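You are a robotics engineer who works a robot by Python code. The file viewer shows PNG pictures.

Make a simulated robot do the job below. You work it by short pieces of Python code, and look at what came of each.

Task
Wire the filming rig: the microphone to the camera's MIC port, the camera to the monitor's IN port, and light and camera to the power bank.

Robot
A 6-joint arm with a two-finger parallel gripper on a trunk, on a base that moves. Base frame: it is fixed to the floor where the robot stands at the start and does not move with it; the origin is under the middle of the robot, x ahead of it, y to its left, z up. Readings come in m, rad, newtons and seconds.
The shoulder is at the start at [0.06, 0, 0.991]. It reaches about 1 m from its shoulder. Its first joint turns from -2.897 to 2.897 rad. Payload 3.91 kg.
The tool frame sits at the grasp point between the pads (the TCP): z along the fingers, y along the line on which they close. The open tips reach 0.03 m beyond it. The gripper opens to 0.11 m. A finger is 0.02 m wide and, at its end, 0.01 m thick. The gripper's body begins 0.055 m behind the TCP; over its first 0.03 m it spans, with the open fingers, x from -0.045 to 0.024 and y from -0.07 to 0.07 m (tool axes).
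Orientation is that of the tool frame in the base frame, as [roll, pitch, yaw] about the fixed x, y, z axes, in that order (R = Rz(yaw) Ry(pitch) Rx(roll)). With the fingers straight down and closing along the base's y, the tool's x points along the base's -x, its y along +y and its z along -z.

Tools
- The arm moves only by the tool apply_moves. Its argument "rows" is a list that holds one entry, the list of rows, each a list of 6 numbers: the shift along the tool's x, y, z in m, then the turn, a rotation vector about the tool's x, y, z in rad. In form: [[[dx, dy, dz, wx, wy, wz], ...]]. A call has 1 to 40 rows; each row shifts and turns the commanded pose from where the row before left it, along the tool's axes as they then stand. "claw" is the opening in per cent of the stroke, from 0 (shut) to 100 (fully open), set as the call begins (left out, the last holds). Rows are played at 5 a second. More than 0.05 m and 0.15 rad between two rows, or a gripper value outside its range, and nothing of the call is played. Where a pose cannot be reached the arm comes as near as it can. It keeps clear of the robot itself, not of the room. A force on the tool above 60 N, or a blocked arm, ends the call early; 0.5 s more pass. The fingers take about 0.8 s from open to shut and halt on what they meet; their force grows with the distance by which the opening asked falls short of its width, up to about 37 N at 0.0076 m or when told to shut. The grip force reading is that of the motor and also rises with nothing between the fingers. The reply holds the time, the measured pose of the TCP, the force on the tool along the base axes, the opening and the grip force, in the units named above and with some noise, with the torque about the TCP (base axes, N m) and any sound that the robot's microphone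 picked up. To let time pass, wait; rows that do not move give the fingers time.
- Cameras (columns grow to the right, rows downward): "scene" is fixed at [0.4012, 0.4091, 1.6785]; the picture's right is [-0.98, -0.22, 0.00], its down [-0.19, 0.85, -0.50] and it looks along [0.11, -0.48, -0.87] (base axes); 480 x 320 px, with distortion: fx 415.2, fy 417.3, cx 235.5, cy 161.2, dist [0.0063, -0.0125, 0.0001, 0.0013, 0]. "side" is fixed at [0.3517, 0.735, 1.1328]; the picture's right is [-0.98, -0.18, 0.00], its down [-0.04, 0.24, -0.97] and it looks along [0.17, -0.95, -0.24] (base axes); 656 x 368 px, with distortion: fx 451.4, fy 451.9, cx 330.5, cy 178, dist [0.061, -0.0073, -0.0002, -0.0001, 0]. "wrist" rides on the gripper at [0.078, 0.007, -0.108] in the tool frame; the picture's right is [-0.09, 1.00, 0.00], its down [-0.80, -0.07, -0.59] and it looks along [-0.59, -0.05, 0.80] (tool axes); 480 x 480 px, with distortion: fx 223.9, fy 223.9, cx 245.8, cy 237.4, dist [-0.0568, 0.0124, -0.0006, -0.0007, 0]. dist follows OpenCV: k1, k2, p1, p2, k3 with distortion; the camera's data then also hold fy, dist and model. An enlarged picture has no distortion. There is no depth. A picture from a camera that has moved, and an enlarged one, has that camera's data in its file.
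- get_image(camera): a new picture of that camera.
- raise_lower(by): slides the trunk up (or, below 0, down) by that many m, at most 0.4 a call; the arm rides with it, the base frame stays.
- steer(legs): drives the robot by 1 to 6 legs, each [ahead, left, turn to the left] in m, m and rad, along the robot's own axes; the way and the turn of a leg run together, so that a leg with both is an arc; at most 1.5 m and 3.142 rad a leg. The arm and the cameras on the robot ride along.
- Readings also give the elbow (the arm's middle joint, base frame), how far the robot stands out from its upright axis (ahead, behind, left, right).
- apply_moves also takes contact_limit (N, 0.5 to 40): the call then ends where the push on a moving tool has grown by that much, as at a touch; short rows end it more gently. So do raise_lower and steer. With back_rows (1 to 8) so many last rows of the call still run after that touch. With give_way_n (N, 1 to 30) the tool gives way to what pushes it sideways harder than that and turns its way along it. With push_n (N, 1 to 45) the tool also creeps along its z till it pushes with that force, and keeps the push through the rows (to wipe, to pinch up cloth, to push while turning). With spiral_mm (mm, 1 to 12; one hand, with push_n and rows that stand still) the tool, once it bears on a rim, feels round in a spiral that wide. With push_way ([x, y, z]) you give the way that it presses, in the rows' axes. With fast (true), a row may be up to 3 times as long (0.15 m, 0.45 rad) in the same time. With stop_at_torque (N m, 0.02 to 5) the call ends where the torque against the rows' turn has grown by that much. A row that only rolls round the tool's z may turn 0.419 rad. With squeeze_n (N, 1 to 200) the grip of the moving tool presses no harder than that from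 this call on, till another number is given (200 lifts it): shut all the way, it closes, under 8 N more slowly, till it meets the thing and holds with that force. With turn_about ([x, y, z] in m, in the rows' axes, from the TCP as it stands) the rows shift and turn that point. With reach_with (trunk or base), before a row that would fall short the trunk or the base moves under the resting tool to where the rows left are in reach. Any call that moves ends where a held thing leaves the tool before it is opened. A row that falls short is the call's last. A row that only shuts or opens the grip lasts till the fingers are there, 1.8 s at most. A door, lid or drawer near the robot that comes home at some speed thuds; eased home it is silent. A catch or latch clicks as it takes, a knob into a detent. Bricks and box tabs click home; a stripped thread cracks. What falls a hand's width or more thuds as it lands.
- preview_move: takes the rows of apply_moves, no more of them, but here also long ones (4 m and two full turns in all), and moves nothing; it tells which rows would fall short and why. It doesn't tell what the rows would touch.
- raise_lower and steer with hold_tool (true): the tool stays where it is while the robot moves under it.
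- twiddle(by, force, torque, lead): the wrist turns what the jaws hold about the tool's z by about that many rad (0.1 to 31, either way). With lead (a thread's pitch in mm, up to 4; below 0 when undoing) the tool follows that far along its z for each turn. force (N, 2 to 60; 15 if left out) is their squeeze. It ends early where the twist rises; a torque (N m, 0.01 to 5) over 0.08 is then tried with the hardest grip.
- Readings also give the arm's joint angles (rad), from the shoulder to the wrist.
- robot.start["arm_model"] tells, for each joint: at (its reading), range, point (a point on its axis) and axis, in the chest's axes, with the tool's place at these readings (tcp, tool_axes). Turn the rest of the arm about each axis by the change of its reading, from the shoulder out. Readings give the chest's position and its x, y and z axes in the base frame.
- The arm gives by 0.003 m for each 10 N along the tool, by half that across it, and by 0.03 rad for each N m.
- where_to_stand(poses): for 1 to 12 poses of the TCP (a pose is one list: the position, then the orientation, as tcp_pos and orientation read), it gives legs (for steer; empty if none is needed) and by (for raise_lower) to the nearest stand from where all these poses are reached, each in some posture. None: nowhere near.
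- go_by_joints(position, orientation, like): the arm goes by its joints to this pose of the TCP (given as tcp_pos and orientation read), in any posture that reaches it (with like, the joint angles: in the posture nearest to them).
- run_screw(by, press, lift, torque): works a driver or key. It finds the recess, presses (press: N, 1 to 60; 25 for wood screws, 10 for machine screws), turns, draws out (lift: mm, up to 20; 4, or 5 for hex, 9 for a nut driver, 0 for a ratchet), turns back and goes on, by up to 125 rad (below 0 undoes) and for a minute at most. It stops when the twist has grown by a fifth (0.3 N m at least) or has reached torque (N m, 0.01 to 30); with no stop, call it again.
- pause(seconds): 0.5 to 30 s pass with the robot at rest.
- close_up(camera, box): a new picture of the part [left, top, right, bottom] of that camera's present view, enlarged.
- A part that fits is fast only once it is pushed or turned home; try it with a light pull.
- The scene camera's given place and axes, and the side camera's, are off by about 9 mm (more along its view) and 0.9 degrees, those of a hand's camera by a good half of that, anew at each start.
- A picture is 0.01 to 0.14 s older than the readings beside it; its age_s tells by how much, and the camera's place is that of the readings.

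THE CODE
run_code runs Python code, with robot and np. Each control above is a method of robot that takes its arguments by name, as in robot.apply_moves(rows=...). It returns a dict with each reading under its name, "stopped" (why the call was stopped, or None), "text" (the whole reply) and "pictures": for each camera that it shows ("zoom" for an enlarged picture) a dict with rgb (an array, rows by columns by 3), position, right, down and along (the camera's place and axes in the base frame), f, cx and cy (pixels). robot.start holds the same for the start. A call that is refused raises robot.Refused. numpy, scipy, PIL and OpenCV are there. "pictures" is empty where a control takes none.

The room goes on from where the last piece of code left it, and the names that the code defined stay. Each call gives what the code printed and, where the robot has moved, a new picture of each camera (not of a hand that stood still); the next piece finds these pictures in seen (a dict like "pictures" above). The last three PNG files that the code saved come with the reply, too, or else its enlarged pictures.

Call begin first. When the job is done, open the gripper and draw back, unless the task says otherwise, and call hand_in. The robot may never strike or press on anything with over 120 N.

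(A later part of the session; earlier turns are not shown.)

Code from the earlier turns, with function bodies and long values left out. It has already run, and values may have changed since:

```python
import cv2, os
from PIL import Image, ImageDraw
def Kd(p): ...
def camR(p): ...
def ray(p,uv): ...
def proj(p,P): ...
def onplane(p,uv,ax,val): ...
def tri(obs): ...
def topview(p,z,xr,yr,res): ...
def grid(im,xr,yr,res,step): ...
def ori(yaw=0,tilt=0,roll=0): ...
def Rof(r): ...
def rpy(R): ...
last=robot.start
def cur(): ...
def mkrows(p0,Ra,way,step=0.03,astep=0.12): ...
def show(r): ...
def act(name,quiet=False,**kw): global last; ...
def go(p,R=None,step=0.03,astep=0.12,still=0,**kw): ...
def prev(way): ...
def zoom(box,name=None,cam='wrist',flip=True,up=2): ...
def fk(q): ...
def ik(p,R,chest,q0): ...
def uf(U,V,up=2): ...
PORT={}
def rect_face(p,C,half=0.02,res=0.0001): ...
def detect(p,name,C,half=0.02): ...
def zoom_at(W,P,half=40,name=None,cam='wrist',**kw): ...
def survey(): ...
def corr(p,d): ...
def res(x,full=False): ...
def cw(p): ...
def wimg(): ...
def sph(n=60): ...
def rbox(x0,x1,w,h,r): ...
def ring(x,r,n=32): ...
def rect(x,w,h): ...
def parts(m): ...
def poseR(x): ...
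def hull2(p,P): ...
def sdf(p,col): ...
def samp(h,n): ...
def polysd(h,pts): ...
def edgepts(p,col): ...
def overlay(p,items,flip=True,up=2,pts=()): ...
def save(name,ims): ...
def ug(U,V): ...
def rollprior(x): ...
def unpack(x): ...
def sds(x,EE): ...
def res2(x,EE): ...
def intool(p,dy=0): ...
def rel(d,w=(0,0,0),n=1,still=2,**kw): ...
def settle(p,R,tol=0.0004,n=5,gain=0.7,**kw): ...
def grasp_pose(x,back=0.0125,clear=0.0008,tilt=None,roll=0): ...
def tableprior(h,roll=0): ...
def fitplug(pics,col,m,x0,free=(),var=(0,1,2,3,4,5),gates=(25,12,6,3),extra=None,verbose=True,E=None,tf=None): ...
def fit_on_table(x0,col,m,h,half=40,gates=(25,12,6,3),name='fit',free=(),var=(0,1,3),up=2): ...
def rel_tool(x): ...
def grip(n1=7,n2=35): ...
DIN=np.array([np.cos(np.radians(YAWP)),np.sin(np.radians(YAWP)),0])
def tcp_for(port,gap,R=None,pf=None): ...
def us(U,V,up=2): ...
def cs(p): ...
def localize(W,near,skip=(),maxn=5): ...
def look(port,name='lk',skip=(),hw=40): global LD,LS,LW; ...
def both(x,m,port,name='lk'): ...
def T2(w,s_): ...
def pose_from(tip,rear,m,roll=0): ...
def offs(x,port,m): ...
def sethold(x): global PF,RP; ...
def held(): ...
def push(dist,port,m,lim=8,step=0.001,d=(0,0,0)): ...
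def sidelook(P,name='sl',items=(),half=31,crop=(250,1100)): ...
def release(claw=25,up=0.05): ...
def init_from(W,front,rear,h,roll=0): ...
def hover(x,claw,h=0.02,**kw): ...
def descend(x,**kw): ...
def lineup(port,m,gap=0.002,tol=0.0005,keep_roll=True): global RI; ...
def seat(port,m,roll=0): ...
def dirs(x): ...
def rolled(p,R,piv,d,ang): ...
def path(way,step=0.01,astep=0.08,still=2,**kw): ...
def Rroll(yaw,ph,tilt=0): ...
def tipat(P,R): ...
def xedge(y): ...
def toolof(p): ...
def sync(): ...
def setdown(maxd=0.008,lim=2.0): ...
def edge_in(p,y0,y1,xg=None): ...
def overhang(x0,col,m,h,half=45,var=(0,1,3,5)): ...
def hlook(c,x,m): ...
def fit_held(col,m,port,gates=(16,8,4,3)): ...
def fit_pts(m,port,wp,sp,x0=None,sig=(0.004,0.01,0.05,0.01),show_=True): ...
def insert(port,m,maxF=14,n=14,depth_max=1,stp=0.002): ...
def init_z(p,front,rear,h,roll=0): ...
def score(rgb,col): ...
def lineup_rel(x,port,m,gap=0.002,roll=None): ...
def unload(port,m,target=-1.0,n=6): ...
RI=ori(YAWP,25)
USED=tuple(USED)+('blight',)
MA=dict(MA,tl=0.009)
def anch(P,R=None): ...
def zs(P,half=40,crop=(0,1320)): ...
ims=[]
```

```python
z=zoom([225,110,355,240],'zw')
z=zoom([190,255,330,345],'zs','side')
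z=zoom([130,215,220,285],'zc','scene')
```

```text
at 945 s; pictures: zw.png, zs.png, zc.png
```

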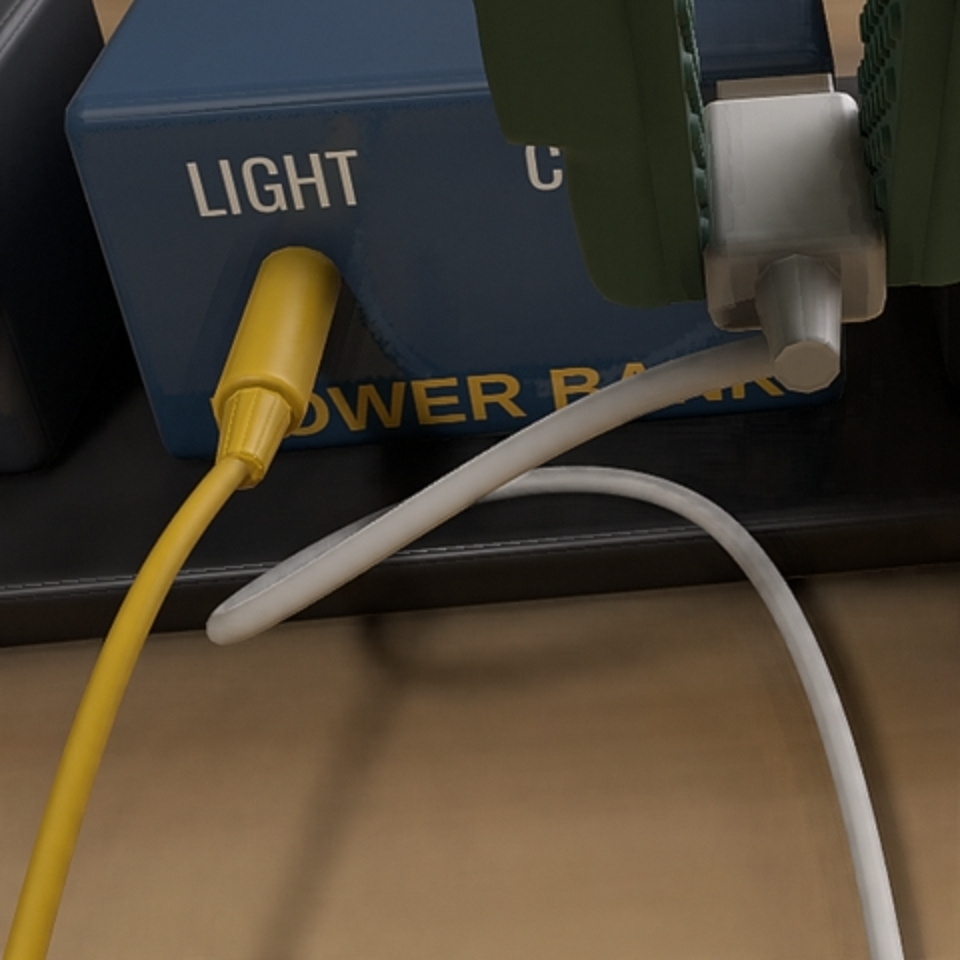

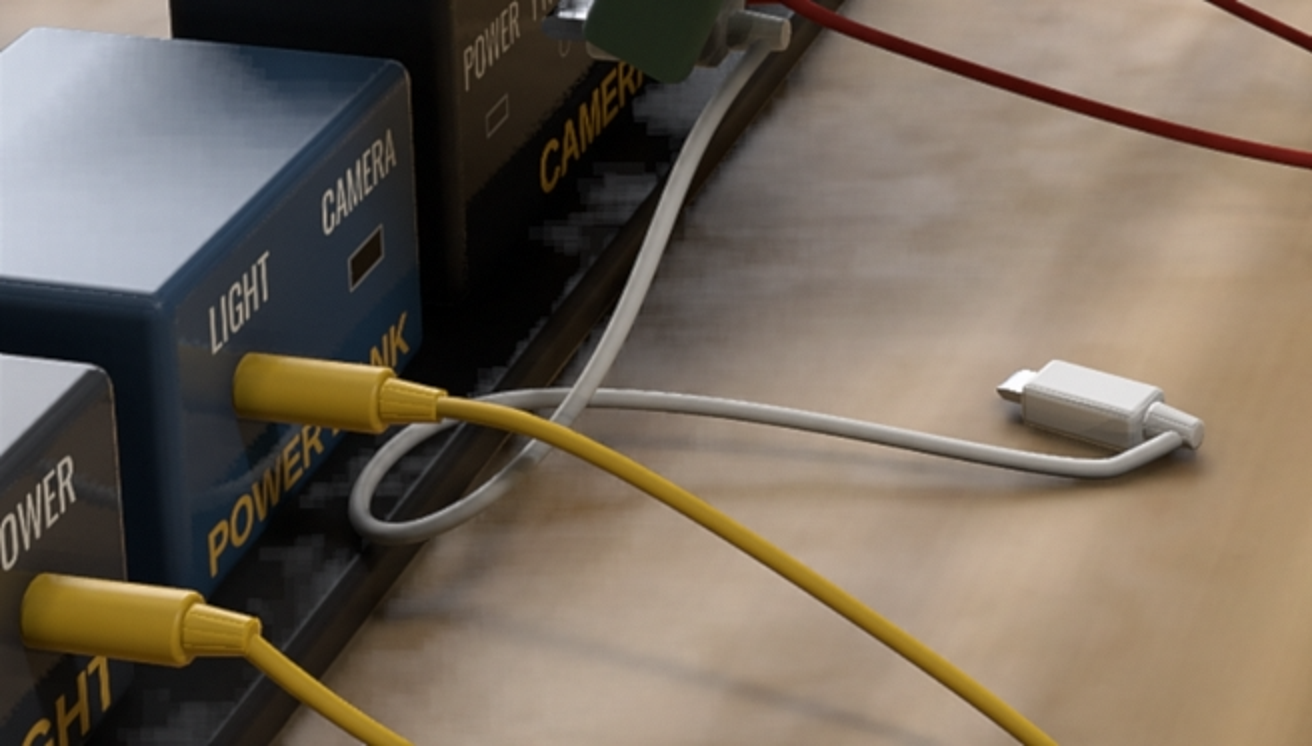

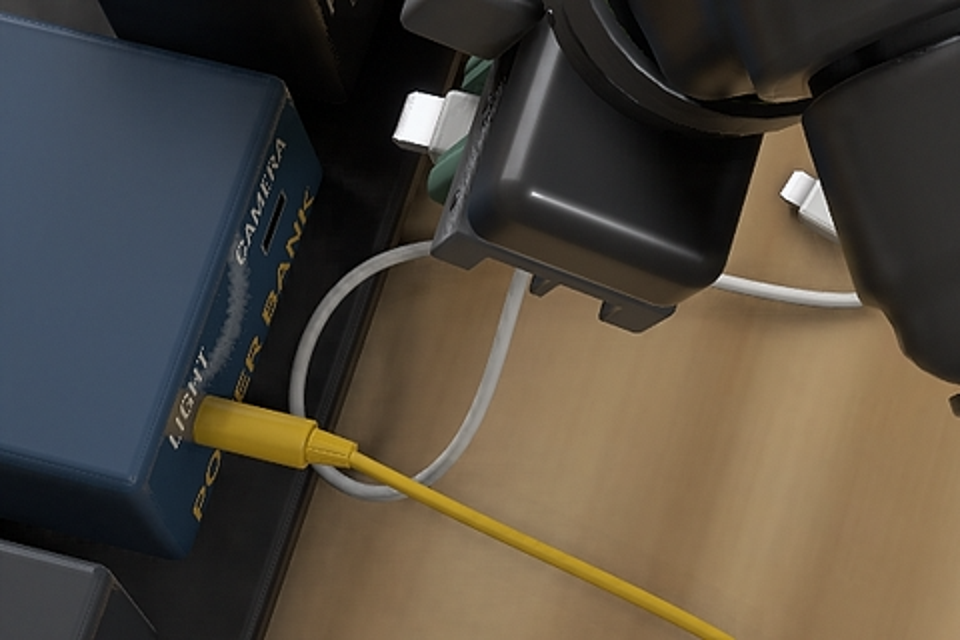

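```python
ims=[]
path([anch((0.52,0.06,0.86)),anch((0.49,0.05,0.91))],step=0.004,still=2,quiet=True); ims.append(zs([0.53,0.11,0.81],45))
path([anch((0.48,0.06,0.95))],step=0.004,still=1,quiet=True)
act('raise_lower',by=0.11,contact_limit=10,quiet=True); ims.append(zs([0.53,0.11,0.81],45))
path([anch((0.50,0.075,1.13))],step=0.004,still=1,quiet=True)
path([anch((0.588,0.075,1.13))],step=0.003,still=4); act('pause',seconds=2,quiet=True); ims.append(zs([0.53,0.11,0.81],45)); ims.append(zs([0.58,0.08,0.79],31))
Image.fromarray(np.vstack([np.hstack(ims[:2]),np.hstack(ims[2:])])).save('seq.png'); print(last['chest position'])
```

```text
t 972.2 p [0.5965, 0.0756, 1.1532] o [-3.139, 0.433, 3.113] F [1.1, 0.0, -0.4] T [-0.02, 0.01, -0.01] w 0.0148 ff 37.0 stop None
[0.0002, -0.0001, 0.943]
at 974 s; pictures: scene, wrist, side, seq.png
```

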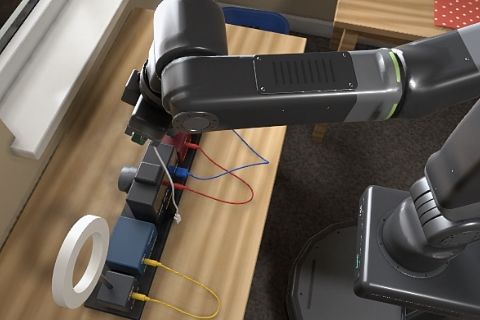

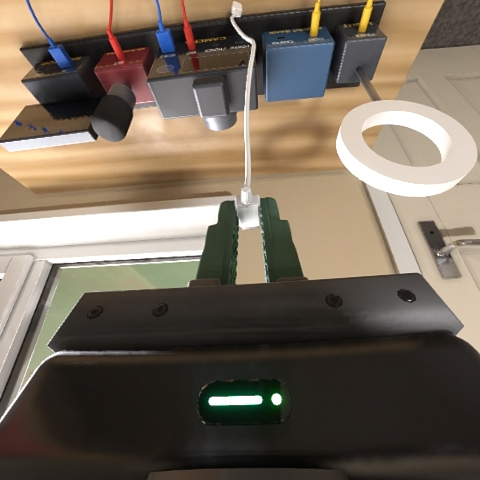

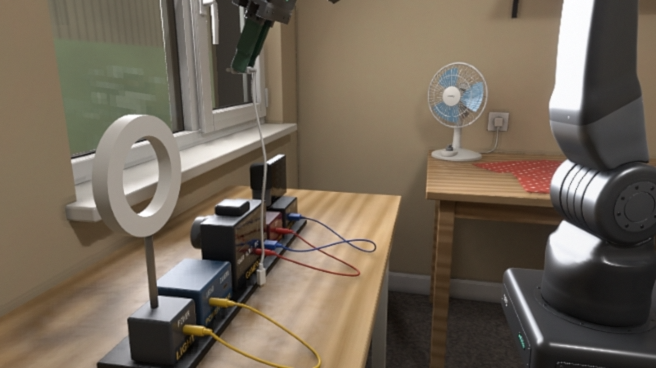

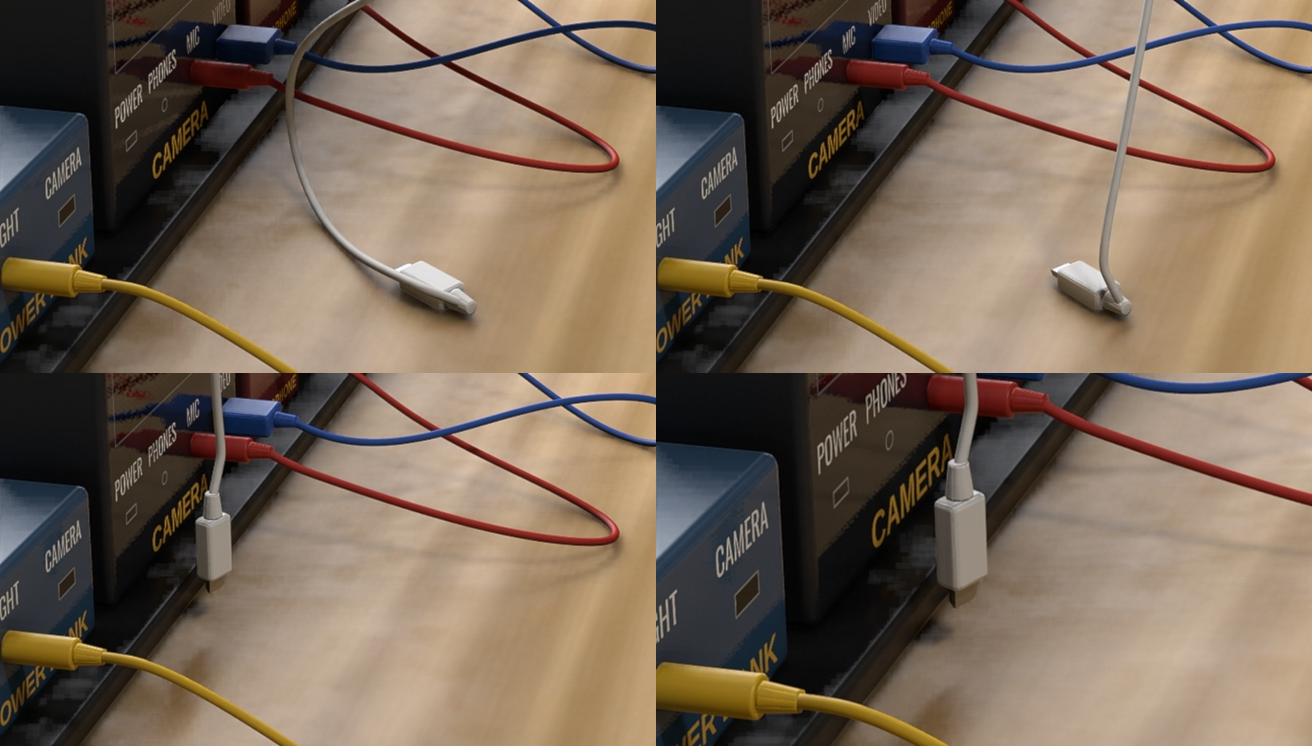

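```python
ims=[]
path([anch((0.585,0.075,1.112)),anch((0.55,0.09,1.09)),anch((0.52,0.10,1.065))],step=0.003,still=2,quiet=True); ims.append(zs([0.50,0.10,0.81],45))
path([anch((0.49,0.105,1.02))],step=0.004,still=1,quiet=True)
path([anch((0.46,0.11,0.95))],step=0.004,still=2,quiet=True); ims.append(zs([0.50,0.10,0.81],45))
act('raise_lower',by=-0.06,contact_limit=10,quiet=True); ims.append(zs([0.50,0.10,0.81],45))
Image.fromarray(np.vstack(ims)).save('seq.png'); show(last); print(last['chest position'])
```

```text
t 993.4 p [0.4693, 0.1114, 0.9161] o [-3.139, 0.437, 3.117] F [0.6, 0.0, 0.4] T [0.01, 0.0, -0.02] w 0.0148 ff 36.9 stop None
[-0.001, -0.0011, 0.8878]
at 993 s; pictures: scene, wrist, side, seq.png
```

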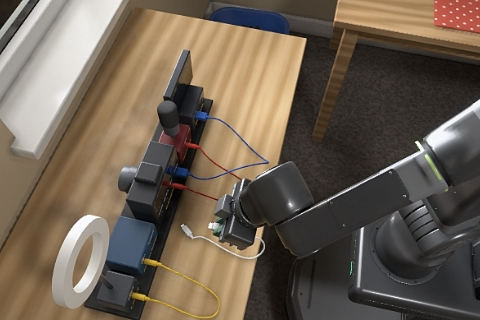

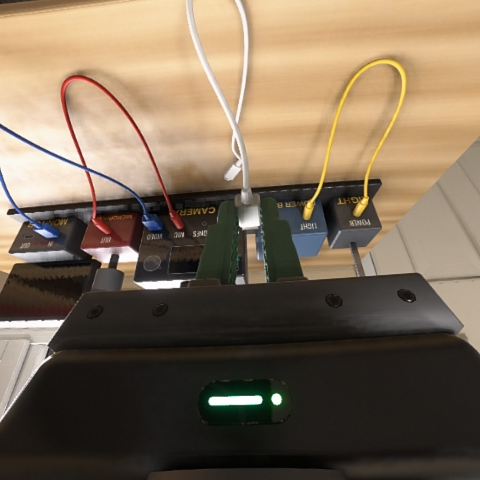

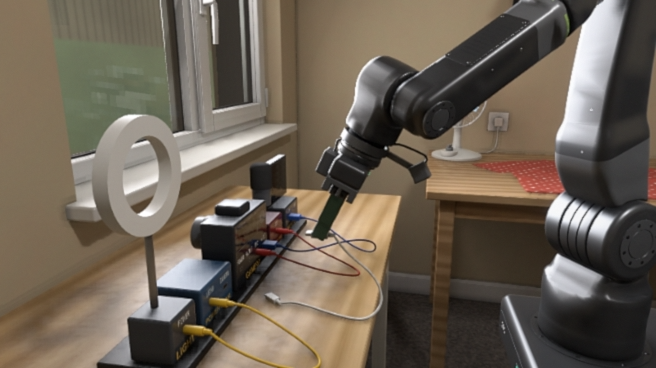

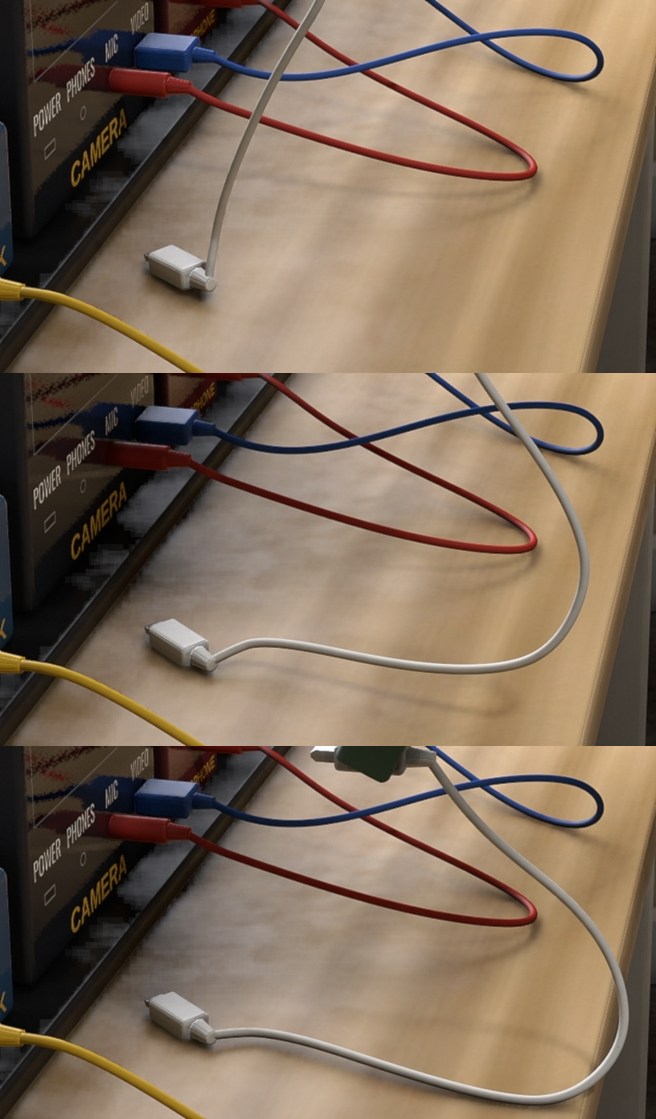

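```python
path([anch((0.52,0.135,0.87))],step=0.004,still=1,quiet=True)
act('raise_lower',by=-0.095,hold_tool=True)
path([(tcp_for('bcam',0.035)+[0,0,0.015],RI),(tcp_for('bcam',0.021),RI)],step=0.004,still=3,contact_limit=6)
look('bcam',skip=USED); x=held(); offs(x,'bcam',MA); both(x,MA,'bcam')
```

```text
t 999.1 p [0.5292, 0.1359, 0.8989] o [-3.138, 0.435, 3.117] F [0.2, 0.7, -0.2] T [0.0, 0.0, 0.03] w 0.0148 ff 37.1 stop None
t 1004.2 p [0.5796, 0.139, 0.8319] o [-3.136, 0.435, 3.118] F [1.2, 0.1, -1.6] T [0.01, 0.02, -0.01] w 0.0148 ff 37.6 stop None
loc ['bcam', 'cpow', 'phones'] [-0.3 -0.7 -0.6  0.7 -0.5  1.3] res 0.2
tip gap 9.8 lat 0.99 z -0.02 | yaw -0.1 pitch(down) 0.1 roll -0.3
at 1004 s; pictures: scene, wrist, side, lk.png
```

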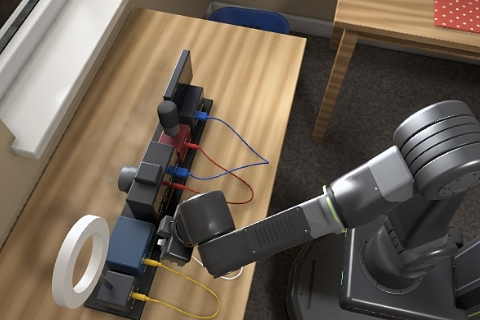

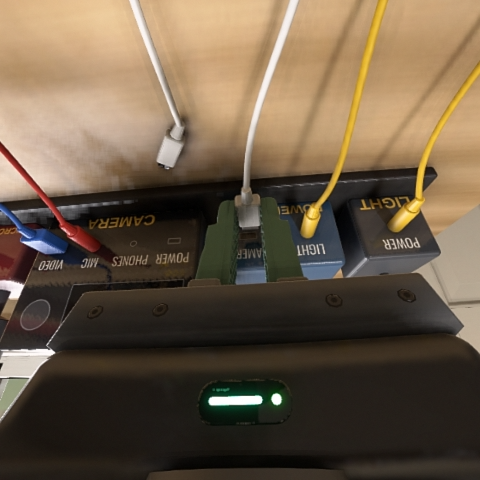

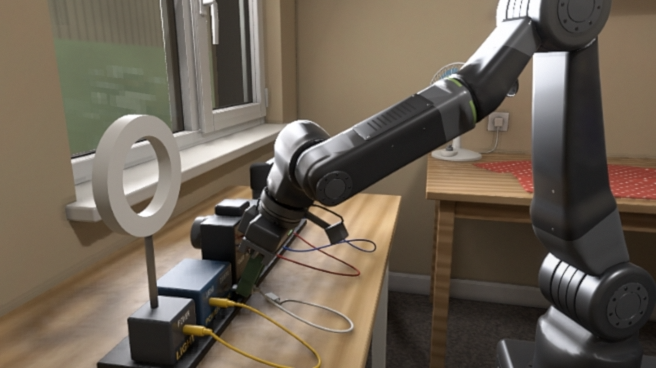

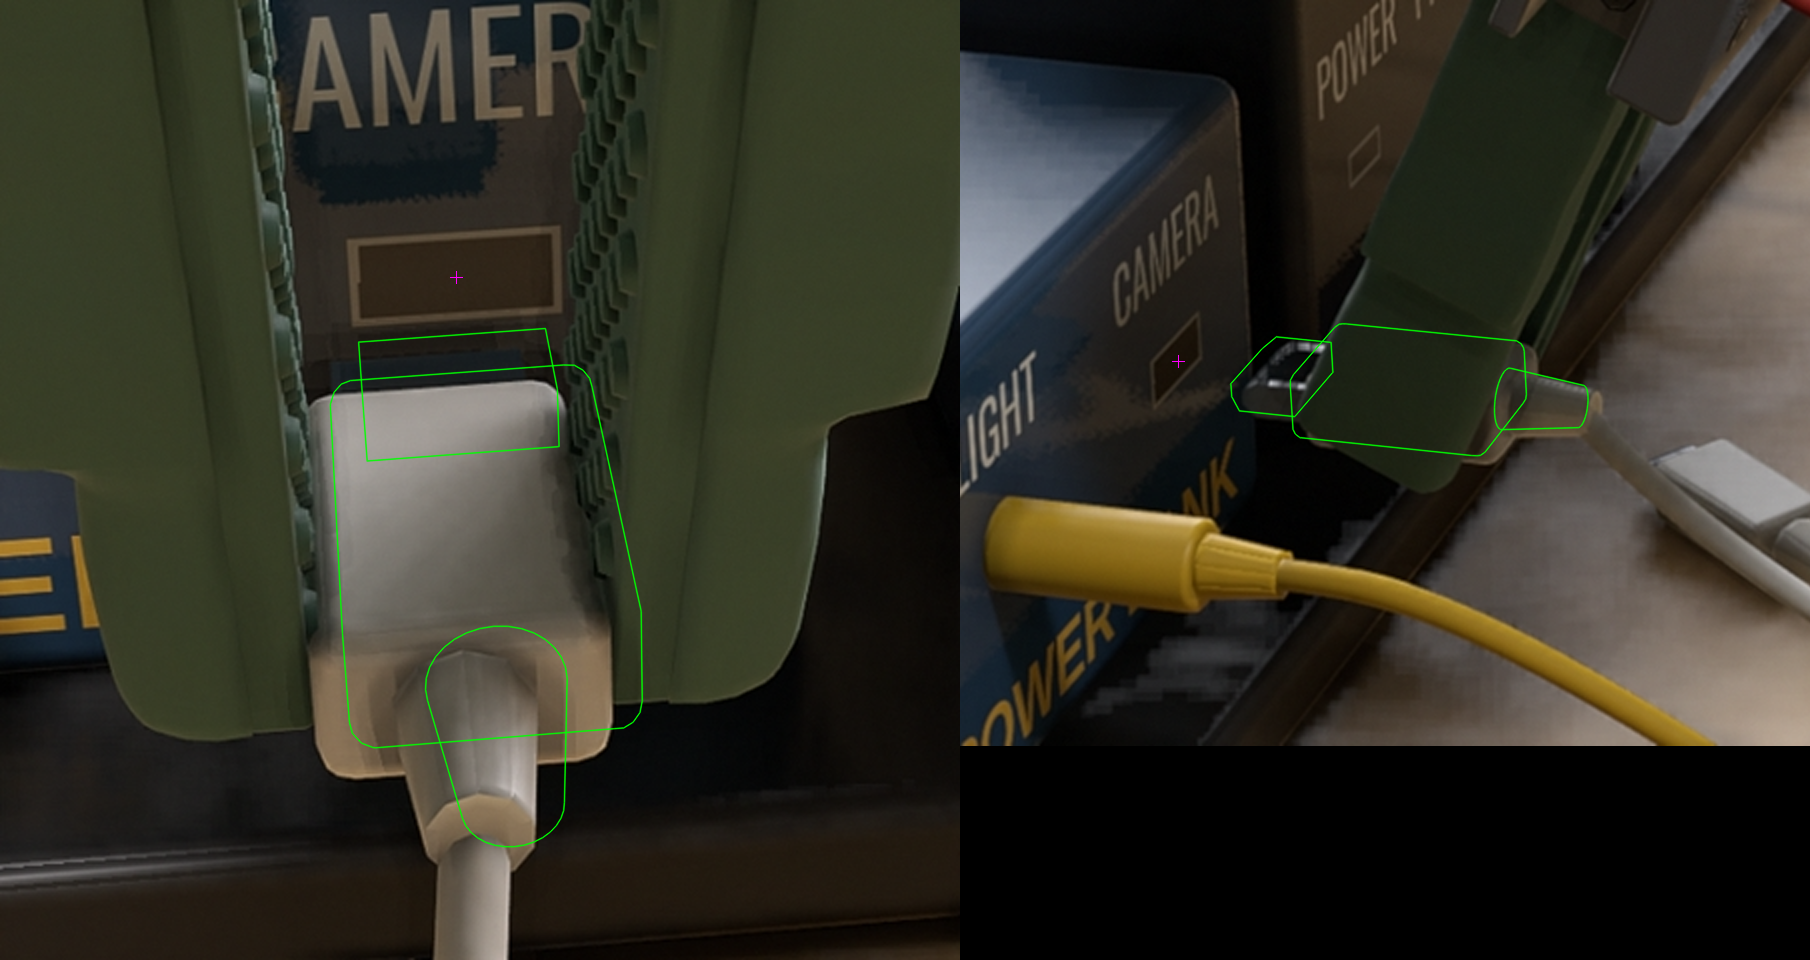

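```python
wp=[((7.5,6,2.1),(330,359)),((7.5,-6,2.1),(522,350)),((-26,0,0),(462.5,705)),((-25.7,0,-4.4),(464,771)),((-36,0,0),(479,830)),((-0.5,0,4.3),(437,385))]
sp=[((-36,0,0),(1597,412)),((7.5,6,-2.1),(1250,415)),((-25.5,7.5,-4.3),(1490,463))]
x=fit_pts(MA,'bcam',wp,sp)
im=cv2.resize(LS['rgb'][120:280,190:480],None,fx=5,fy=5,interpolation=cv2.INTER_CUBIC)
Image.fromarray((255*(im/255.)**0.6).astype(np.uint8)).save('zz.png')
```

```text
res [-0.6  0.4 -0.   1.2 -0.3 -0.5 -0.6  0.4  0.4 -0.8  1.  -0.5 -2.7 -0.5  0.5  0.6  1.9 -0.1]
tip gap 12.2 lat 2.70 z 0.30 | yaw -0.4 pitch(down) 0.3 roll 0.1
at 1004 s; pictures: lk.png, zz.png
```

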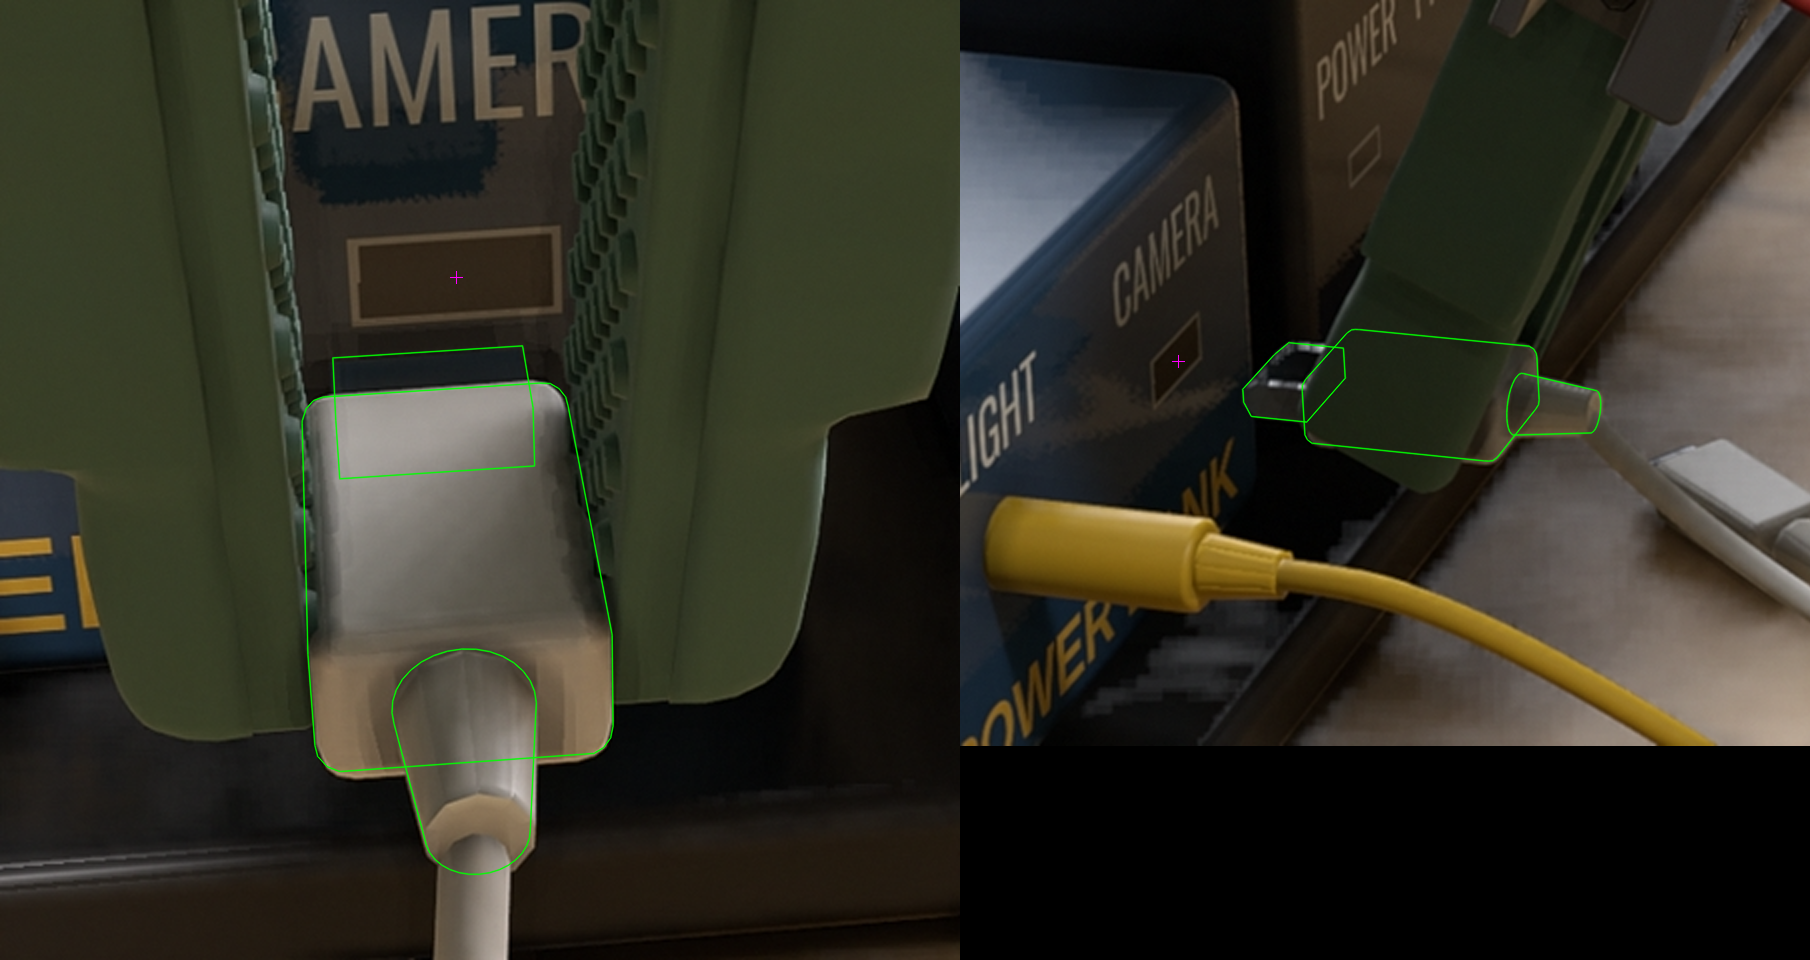

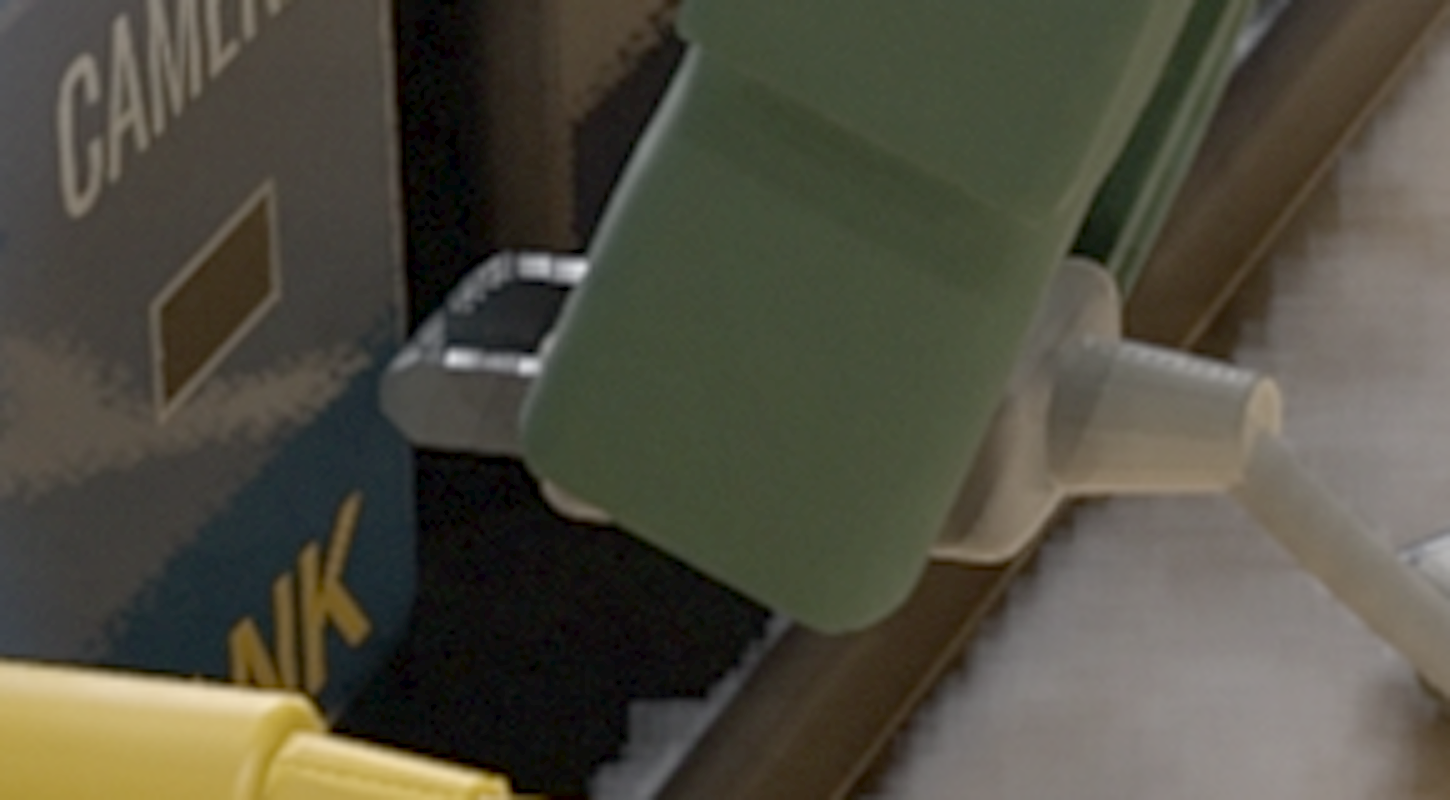

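```python
lineup_rel(x,'bcam',MA,gap=0.002,roll=0)
look('bcam',skip=USED+('bcam',)); x=held(); both(x,MA,'bcam')
```

```text
PF [-10.7597   0.2496  34.3419] axis [-0.9044 -0.0075  0.4267]
tip gap 3.1 lat -0.61 z -0.77 | yaw 0.1 pitch(down) -0.1 roll 0.4
loc ['cpow', 'phones'] [-0.2 -0.4 -1.5  0.4 -0.9  0. ] res 0.5
at 1006 s; pictures: scene, wrist, side, lk.png
```

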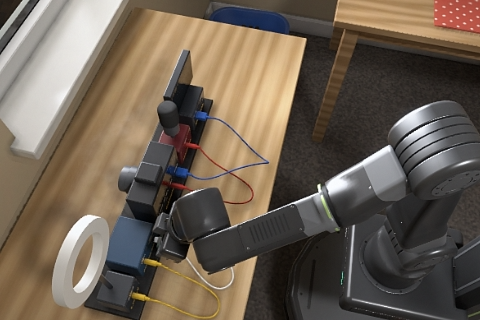

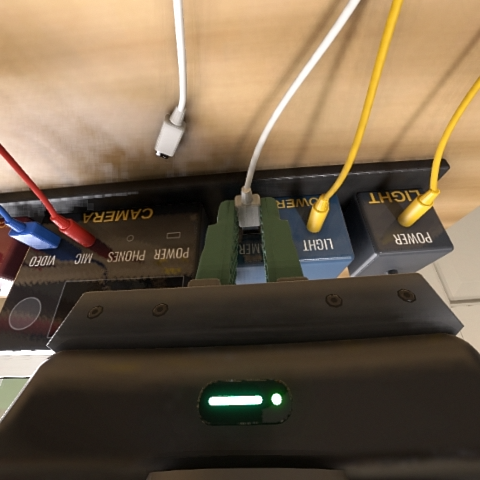

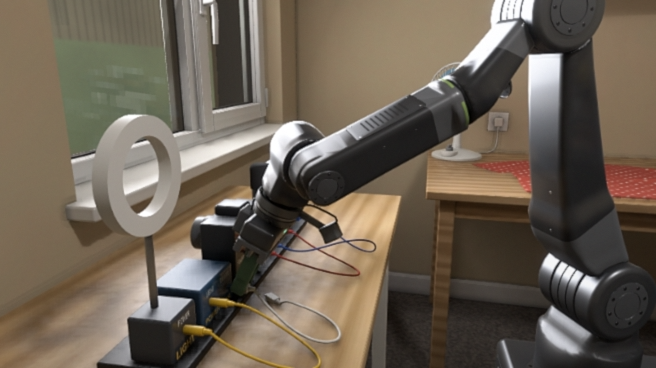

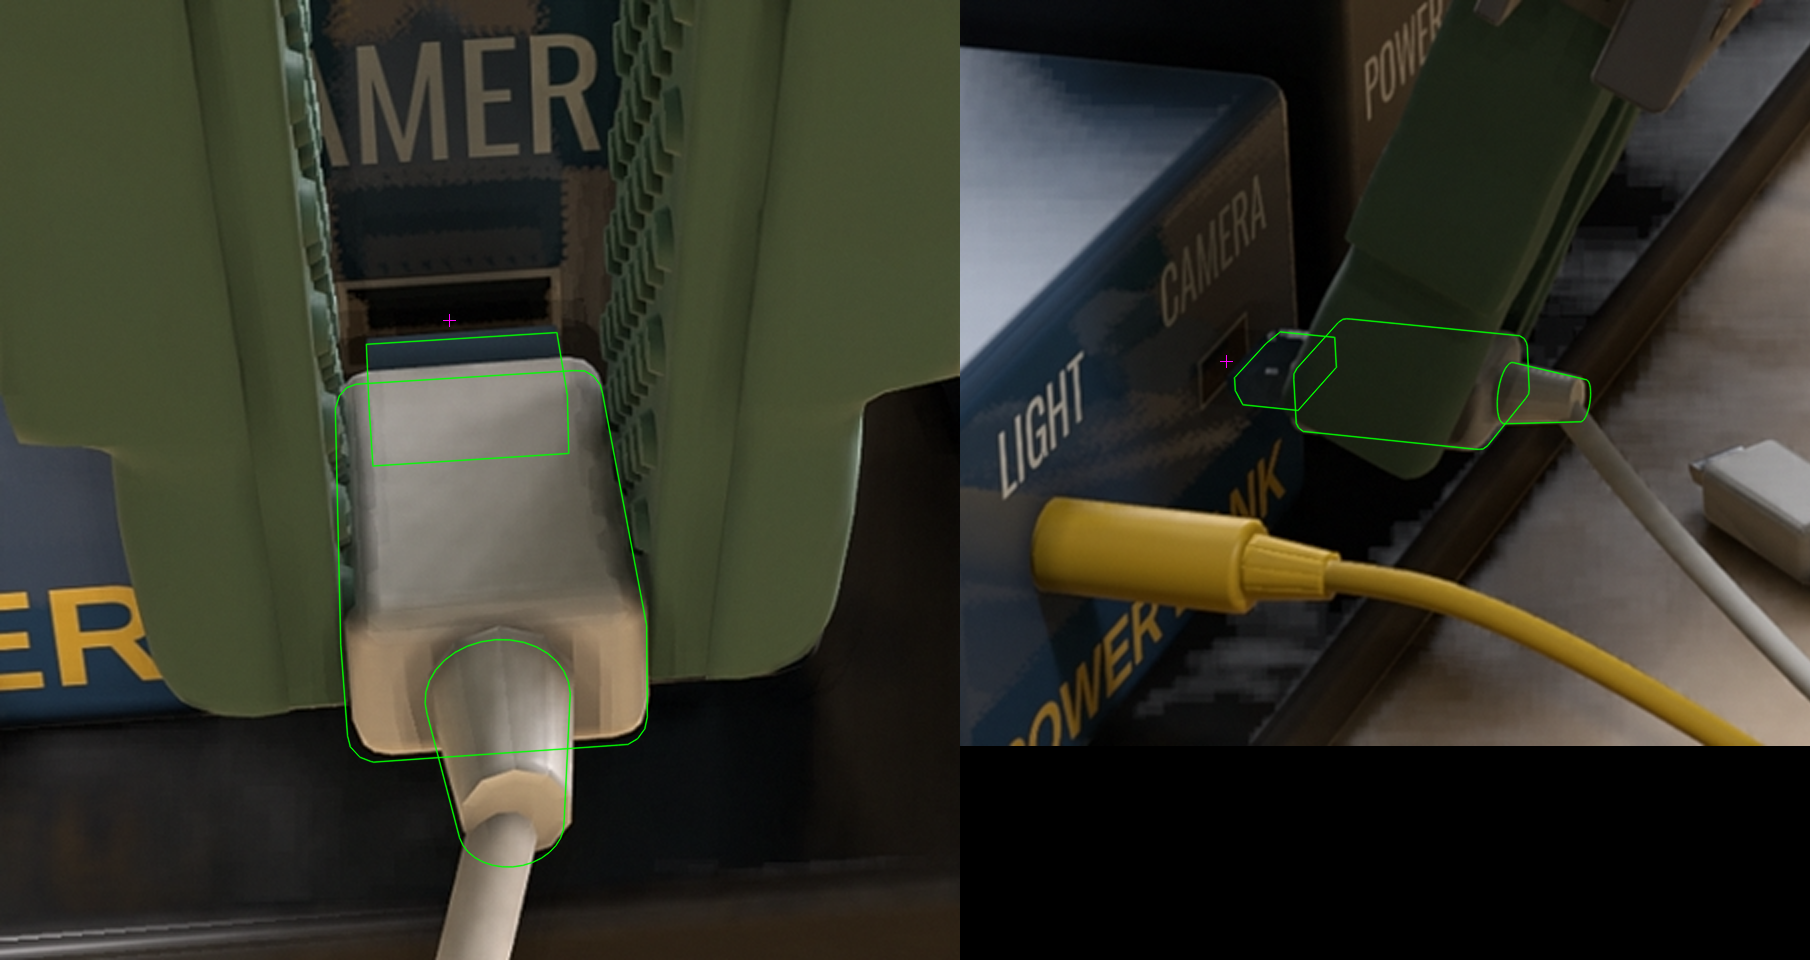

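```python
wp=[((7.5,6,2.1),(365,339)),((7.5,-6,2.1),(556,327)),((-26,0,0),(498,681)),((-25.7,0,-4.4),(500,746)),((-36,0,0),(517,806)),((-0.5,0,4.3),(472,362))]
sp=[((-36,0,0),(1578,398)),((-25.5,7.5,-4.3),(1470,449))]
x=fit_pts(MA,'bcam',wp,sp,show_=False)
lineup_rel(x,'bcam',MA,gap=0.0012,roll=0)
look('bcam',skip=USED+('bcam',)); x=held(); both(x,MA,'bcam')
```

```text
res [-0.7  0.7 -0.2  0.5 -0.4 -0.3 -0.4  0.3  0.8 -0.2  0.8 -0.8 -2.8 -0.1  2.8  0.1]
tip gap 1.7 lat -0.73 z -1.04 | yaw 0.3 pitch(down) 0.3 roll 0.6
PF [-11.8592   0.096   35.0876] axis [-0.9013 -0.0047  0.4332]
tip gap 0.4 lat 0.25 z 0.36 | yaw 0.3 pitch(down) 0.3 roll 0.1
loc ['cpow', 'phones'] [-1.3  0.1 -1.2 -0.  -1.7  0.7] res 0.4
at 1008 s; pictures: scene, wrist, side, lk.png
```

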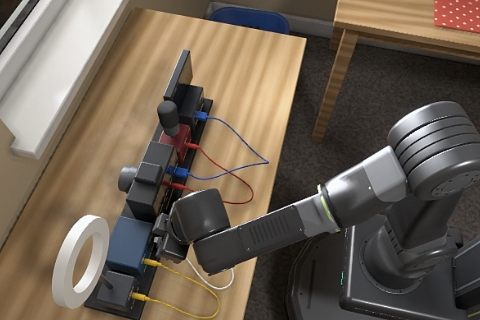

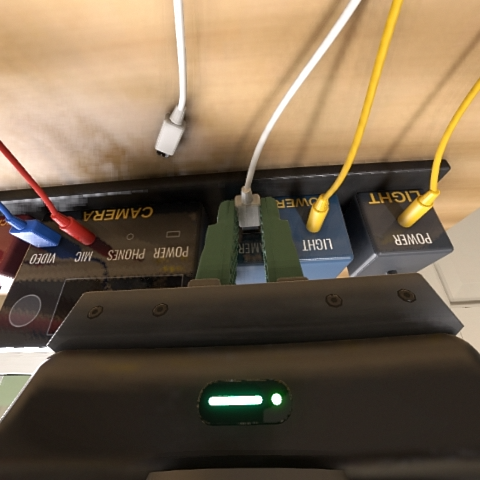

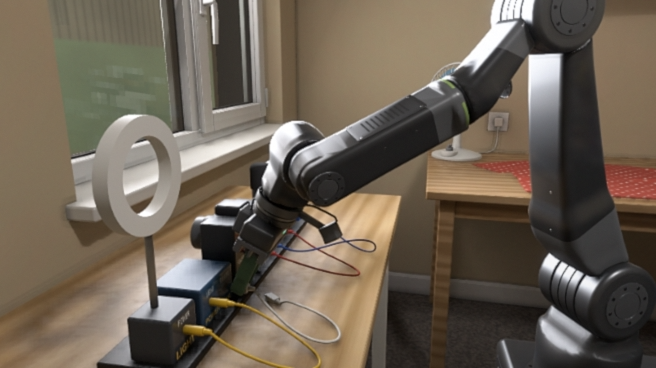

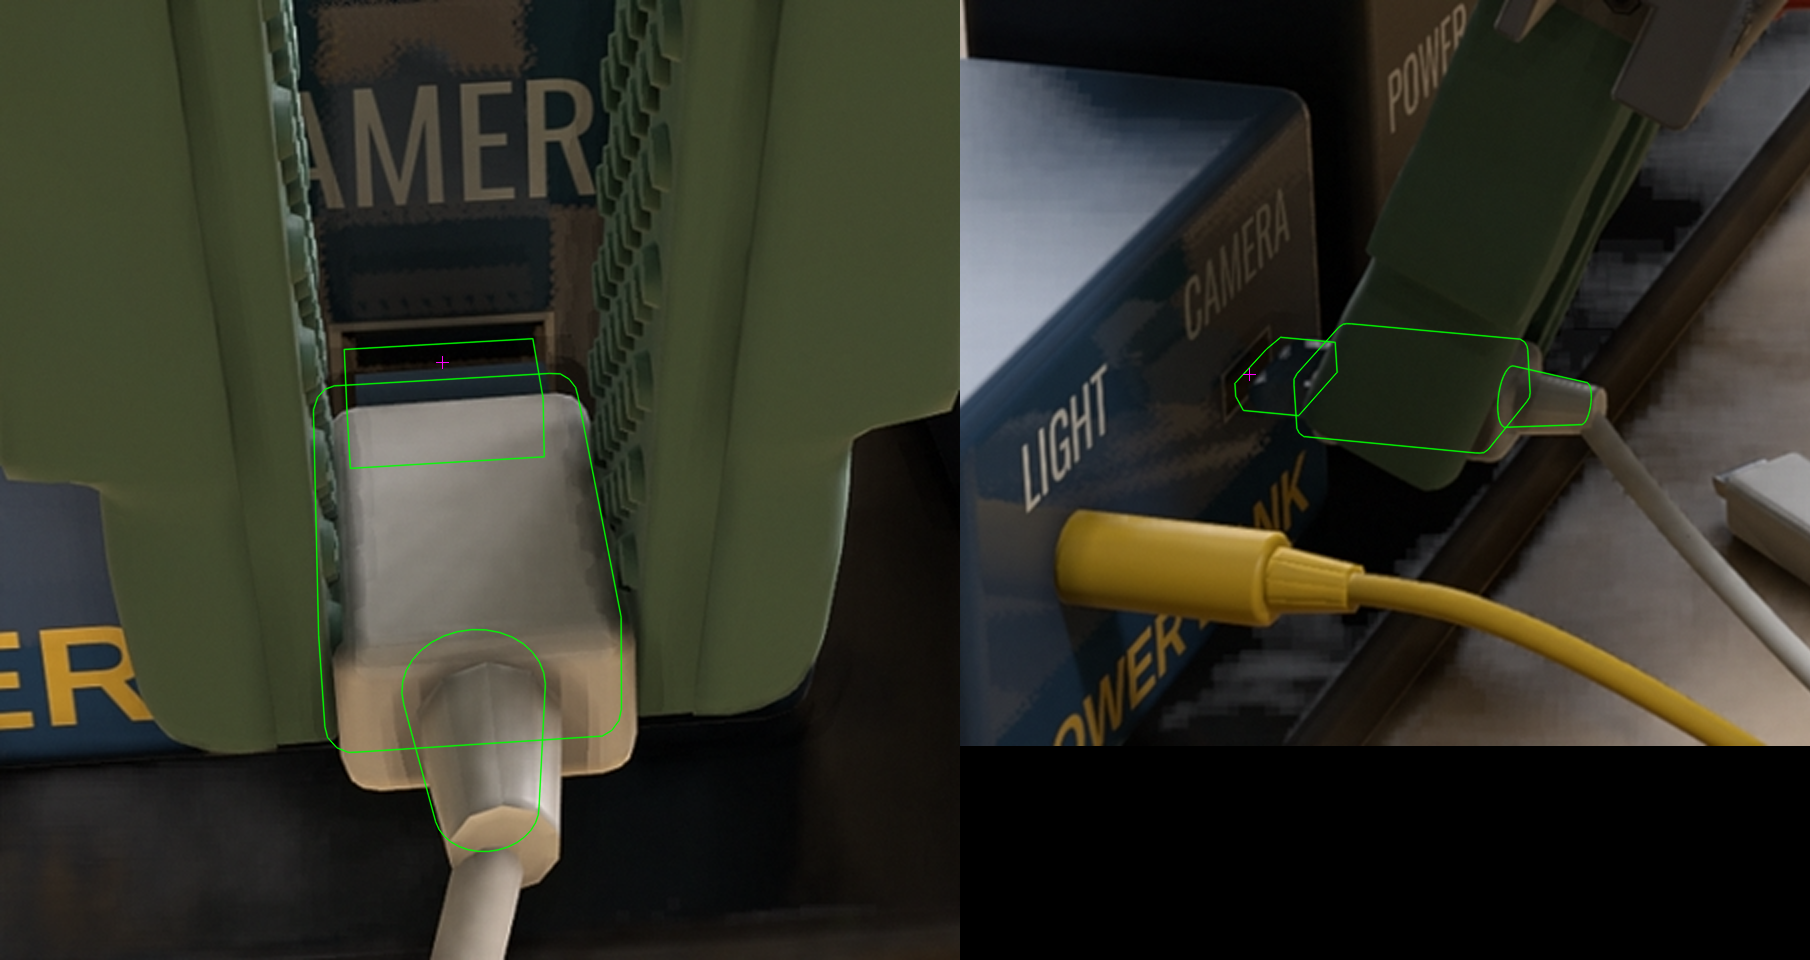

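```python
wp=[((7.5,6,2.1),(355,374)),((7.5,-6,2.1),(546,363)),((-26,0,0),(487,716)),((-25.7,0,-4.4),(489,781)),((-36,0,0),(505,841)),((-0.5,0,4.3),(461,397))]
sp=[((-36,0,0),(1601,409)),((-25.5,7.5,-4.3),(1493,460))]
x=fit_pts(MA,'bcam',wp,sp,show_=False); sethold(x)
tip=x[:3]+poseR(x)[:,0]*MA['tl']; e=PORT['bcam']-tip; e-= (e@DIN)*DIN; print(e)
push(0.001,'bcam',MA,lim=5,d=e)
insert('bcam',MA,maxF=14)
sidelook(PORT['bcam']-0.015*DIN,'sl',[seat('bcam',MA)])
```

```text
res [-0.4  0.7 -0.1  0.5 -0.4 -0.5 -0.3  0.   0.6 -0.4  0.7 -0.9 -3.  -0.4  2.6 -0.2]
tip gap 1.8 lat -0.49 z -0.52 | yaw 0.2 pitch(down) 0.3 roll 0.3
PF [-10.19    -0.618   35.2937] axis [-0.9019 -0.006   0.4319]
[0.     0.0005 0.0005]
stop:  F [-1.0, 0.1, 0.1] mean [-0.19, -0.28, 0.26] T [0.01, -0.01, -0.01] [] tip gap 1.5 lat -0.09 z -0.22 | yaw 0.2 pitch(down) 0.3 roll 0.3
stop:  F [0.2, 1.0, -2.3] mean [-0.1, 0.15, -2.61] T [0.03, 0.08, 0.0] [] tip gap 0.0 lat 0.17 z -0.85 | yaw 0.2 pitch(down) 0.3 roll 0.2
stop:  F [-4.2, -1.1, -0.9] mean [-3.81, -1.96, -1.46] T [-0.04, 0.12, -0.02] [] tip gap -1.8 lat 0.22 z -0.65 | yaw -0.0 pitch(down) 0.3 roll 0.2
stop:  F [-5.8, -0.1, -1.3] mean [-6.14, -0.25, -0.85] T [-0.01, 0.17, -0.03] [] tip gap -3.7 lat 0.13 z -2.25 | yaw 0.1 pitch(down) 0.3 roll 0.1
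stop:  F [-8.0, 0.1, -1.1] mean [-7.33, 0.04, -1.27] T [0.0, 0.21, -0.03] [] tip gap -4.0 lat 0.03 z -1.11 | yaw -0.0 pitch(down) 0.4 roll 0.1
stop:  F [-8.8, 2.8, 1.2] mean [-10.14, 1.71, 1.02] T [0.05, 0.21, 0.07] [] tip gap -5.2 lat -0.18 z -0.08 | yaw 0.3 pitch(down) 0.5 roll 0.2
stop:  F [-8.3, 1.4, -1.4] mean [-8.02, 1.49, -1.9] T [0.05, 0.28, 0.06] [] tip gap -7.3 lat -1.60 z -0.95 | yaw 0.0 pitch(down) 0.5 roll 0.2
stop:  F [-8.5, -0.5, -0.3] mean [-8.92, -0.21, -0.27] T [-0.02, 0.2, -0.03] ['heard: snap'] tip gap -9.7 lat -0.26 z -0.74 | yaw -0.0 pitch(down) 0.5 roll 0.0
stop: stopped in row 2: the force on F [-3.1, -1.3, 0.1] mean [-4.61, -0.18, 0.07] T [-0.03, 0.12, -0.01] [] tip gap -9.7 lat -0.10 z -0.78 | yaw -0.1 pitch(down) 0.4 roll 0.2
stop:  F [-11.1, 0.2, -0.2] mean [-10.67, 0.17, -0.05] T [0.03, 0.25, -0.05] [] tip gap -9.8 lat -0.14 z -0.58 | yaw -0.1 pitch(down) 0.4 roll 0.2
stop:  F [-17.3, 0.3, 1.2] mean [-15.83, 0.84, 0.45] T [0.02, 0.36, -0.01] [] tip gap -9.8 lat -0.13 z -0.78 | yaw -0.2 pitch(down) 0.9 roll 0.2
snap True
at 1021 s; pictures: scene, wrist, side, sl.png
```

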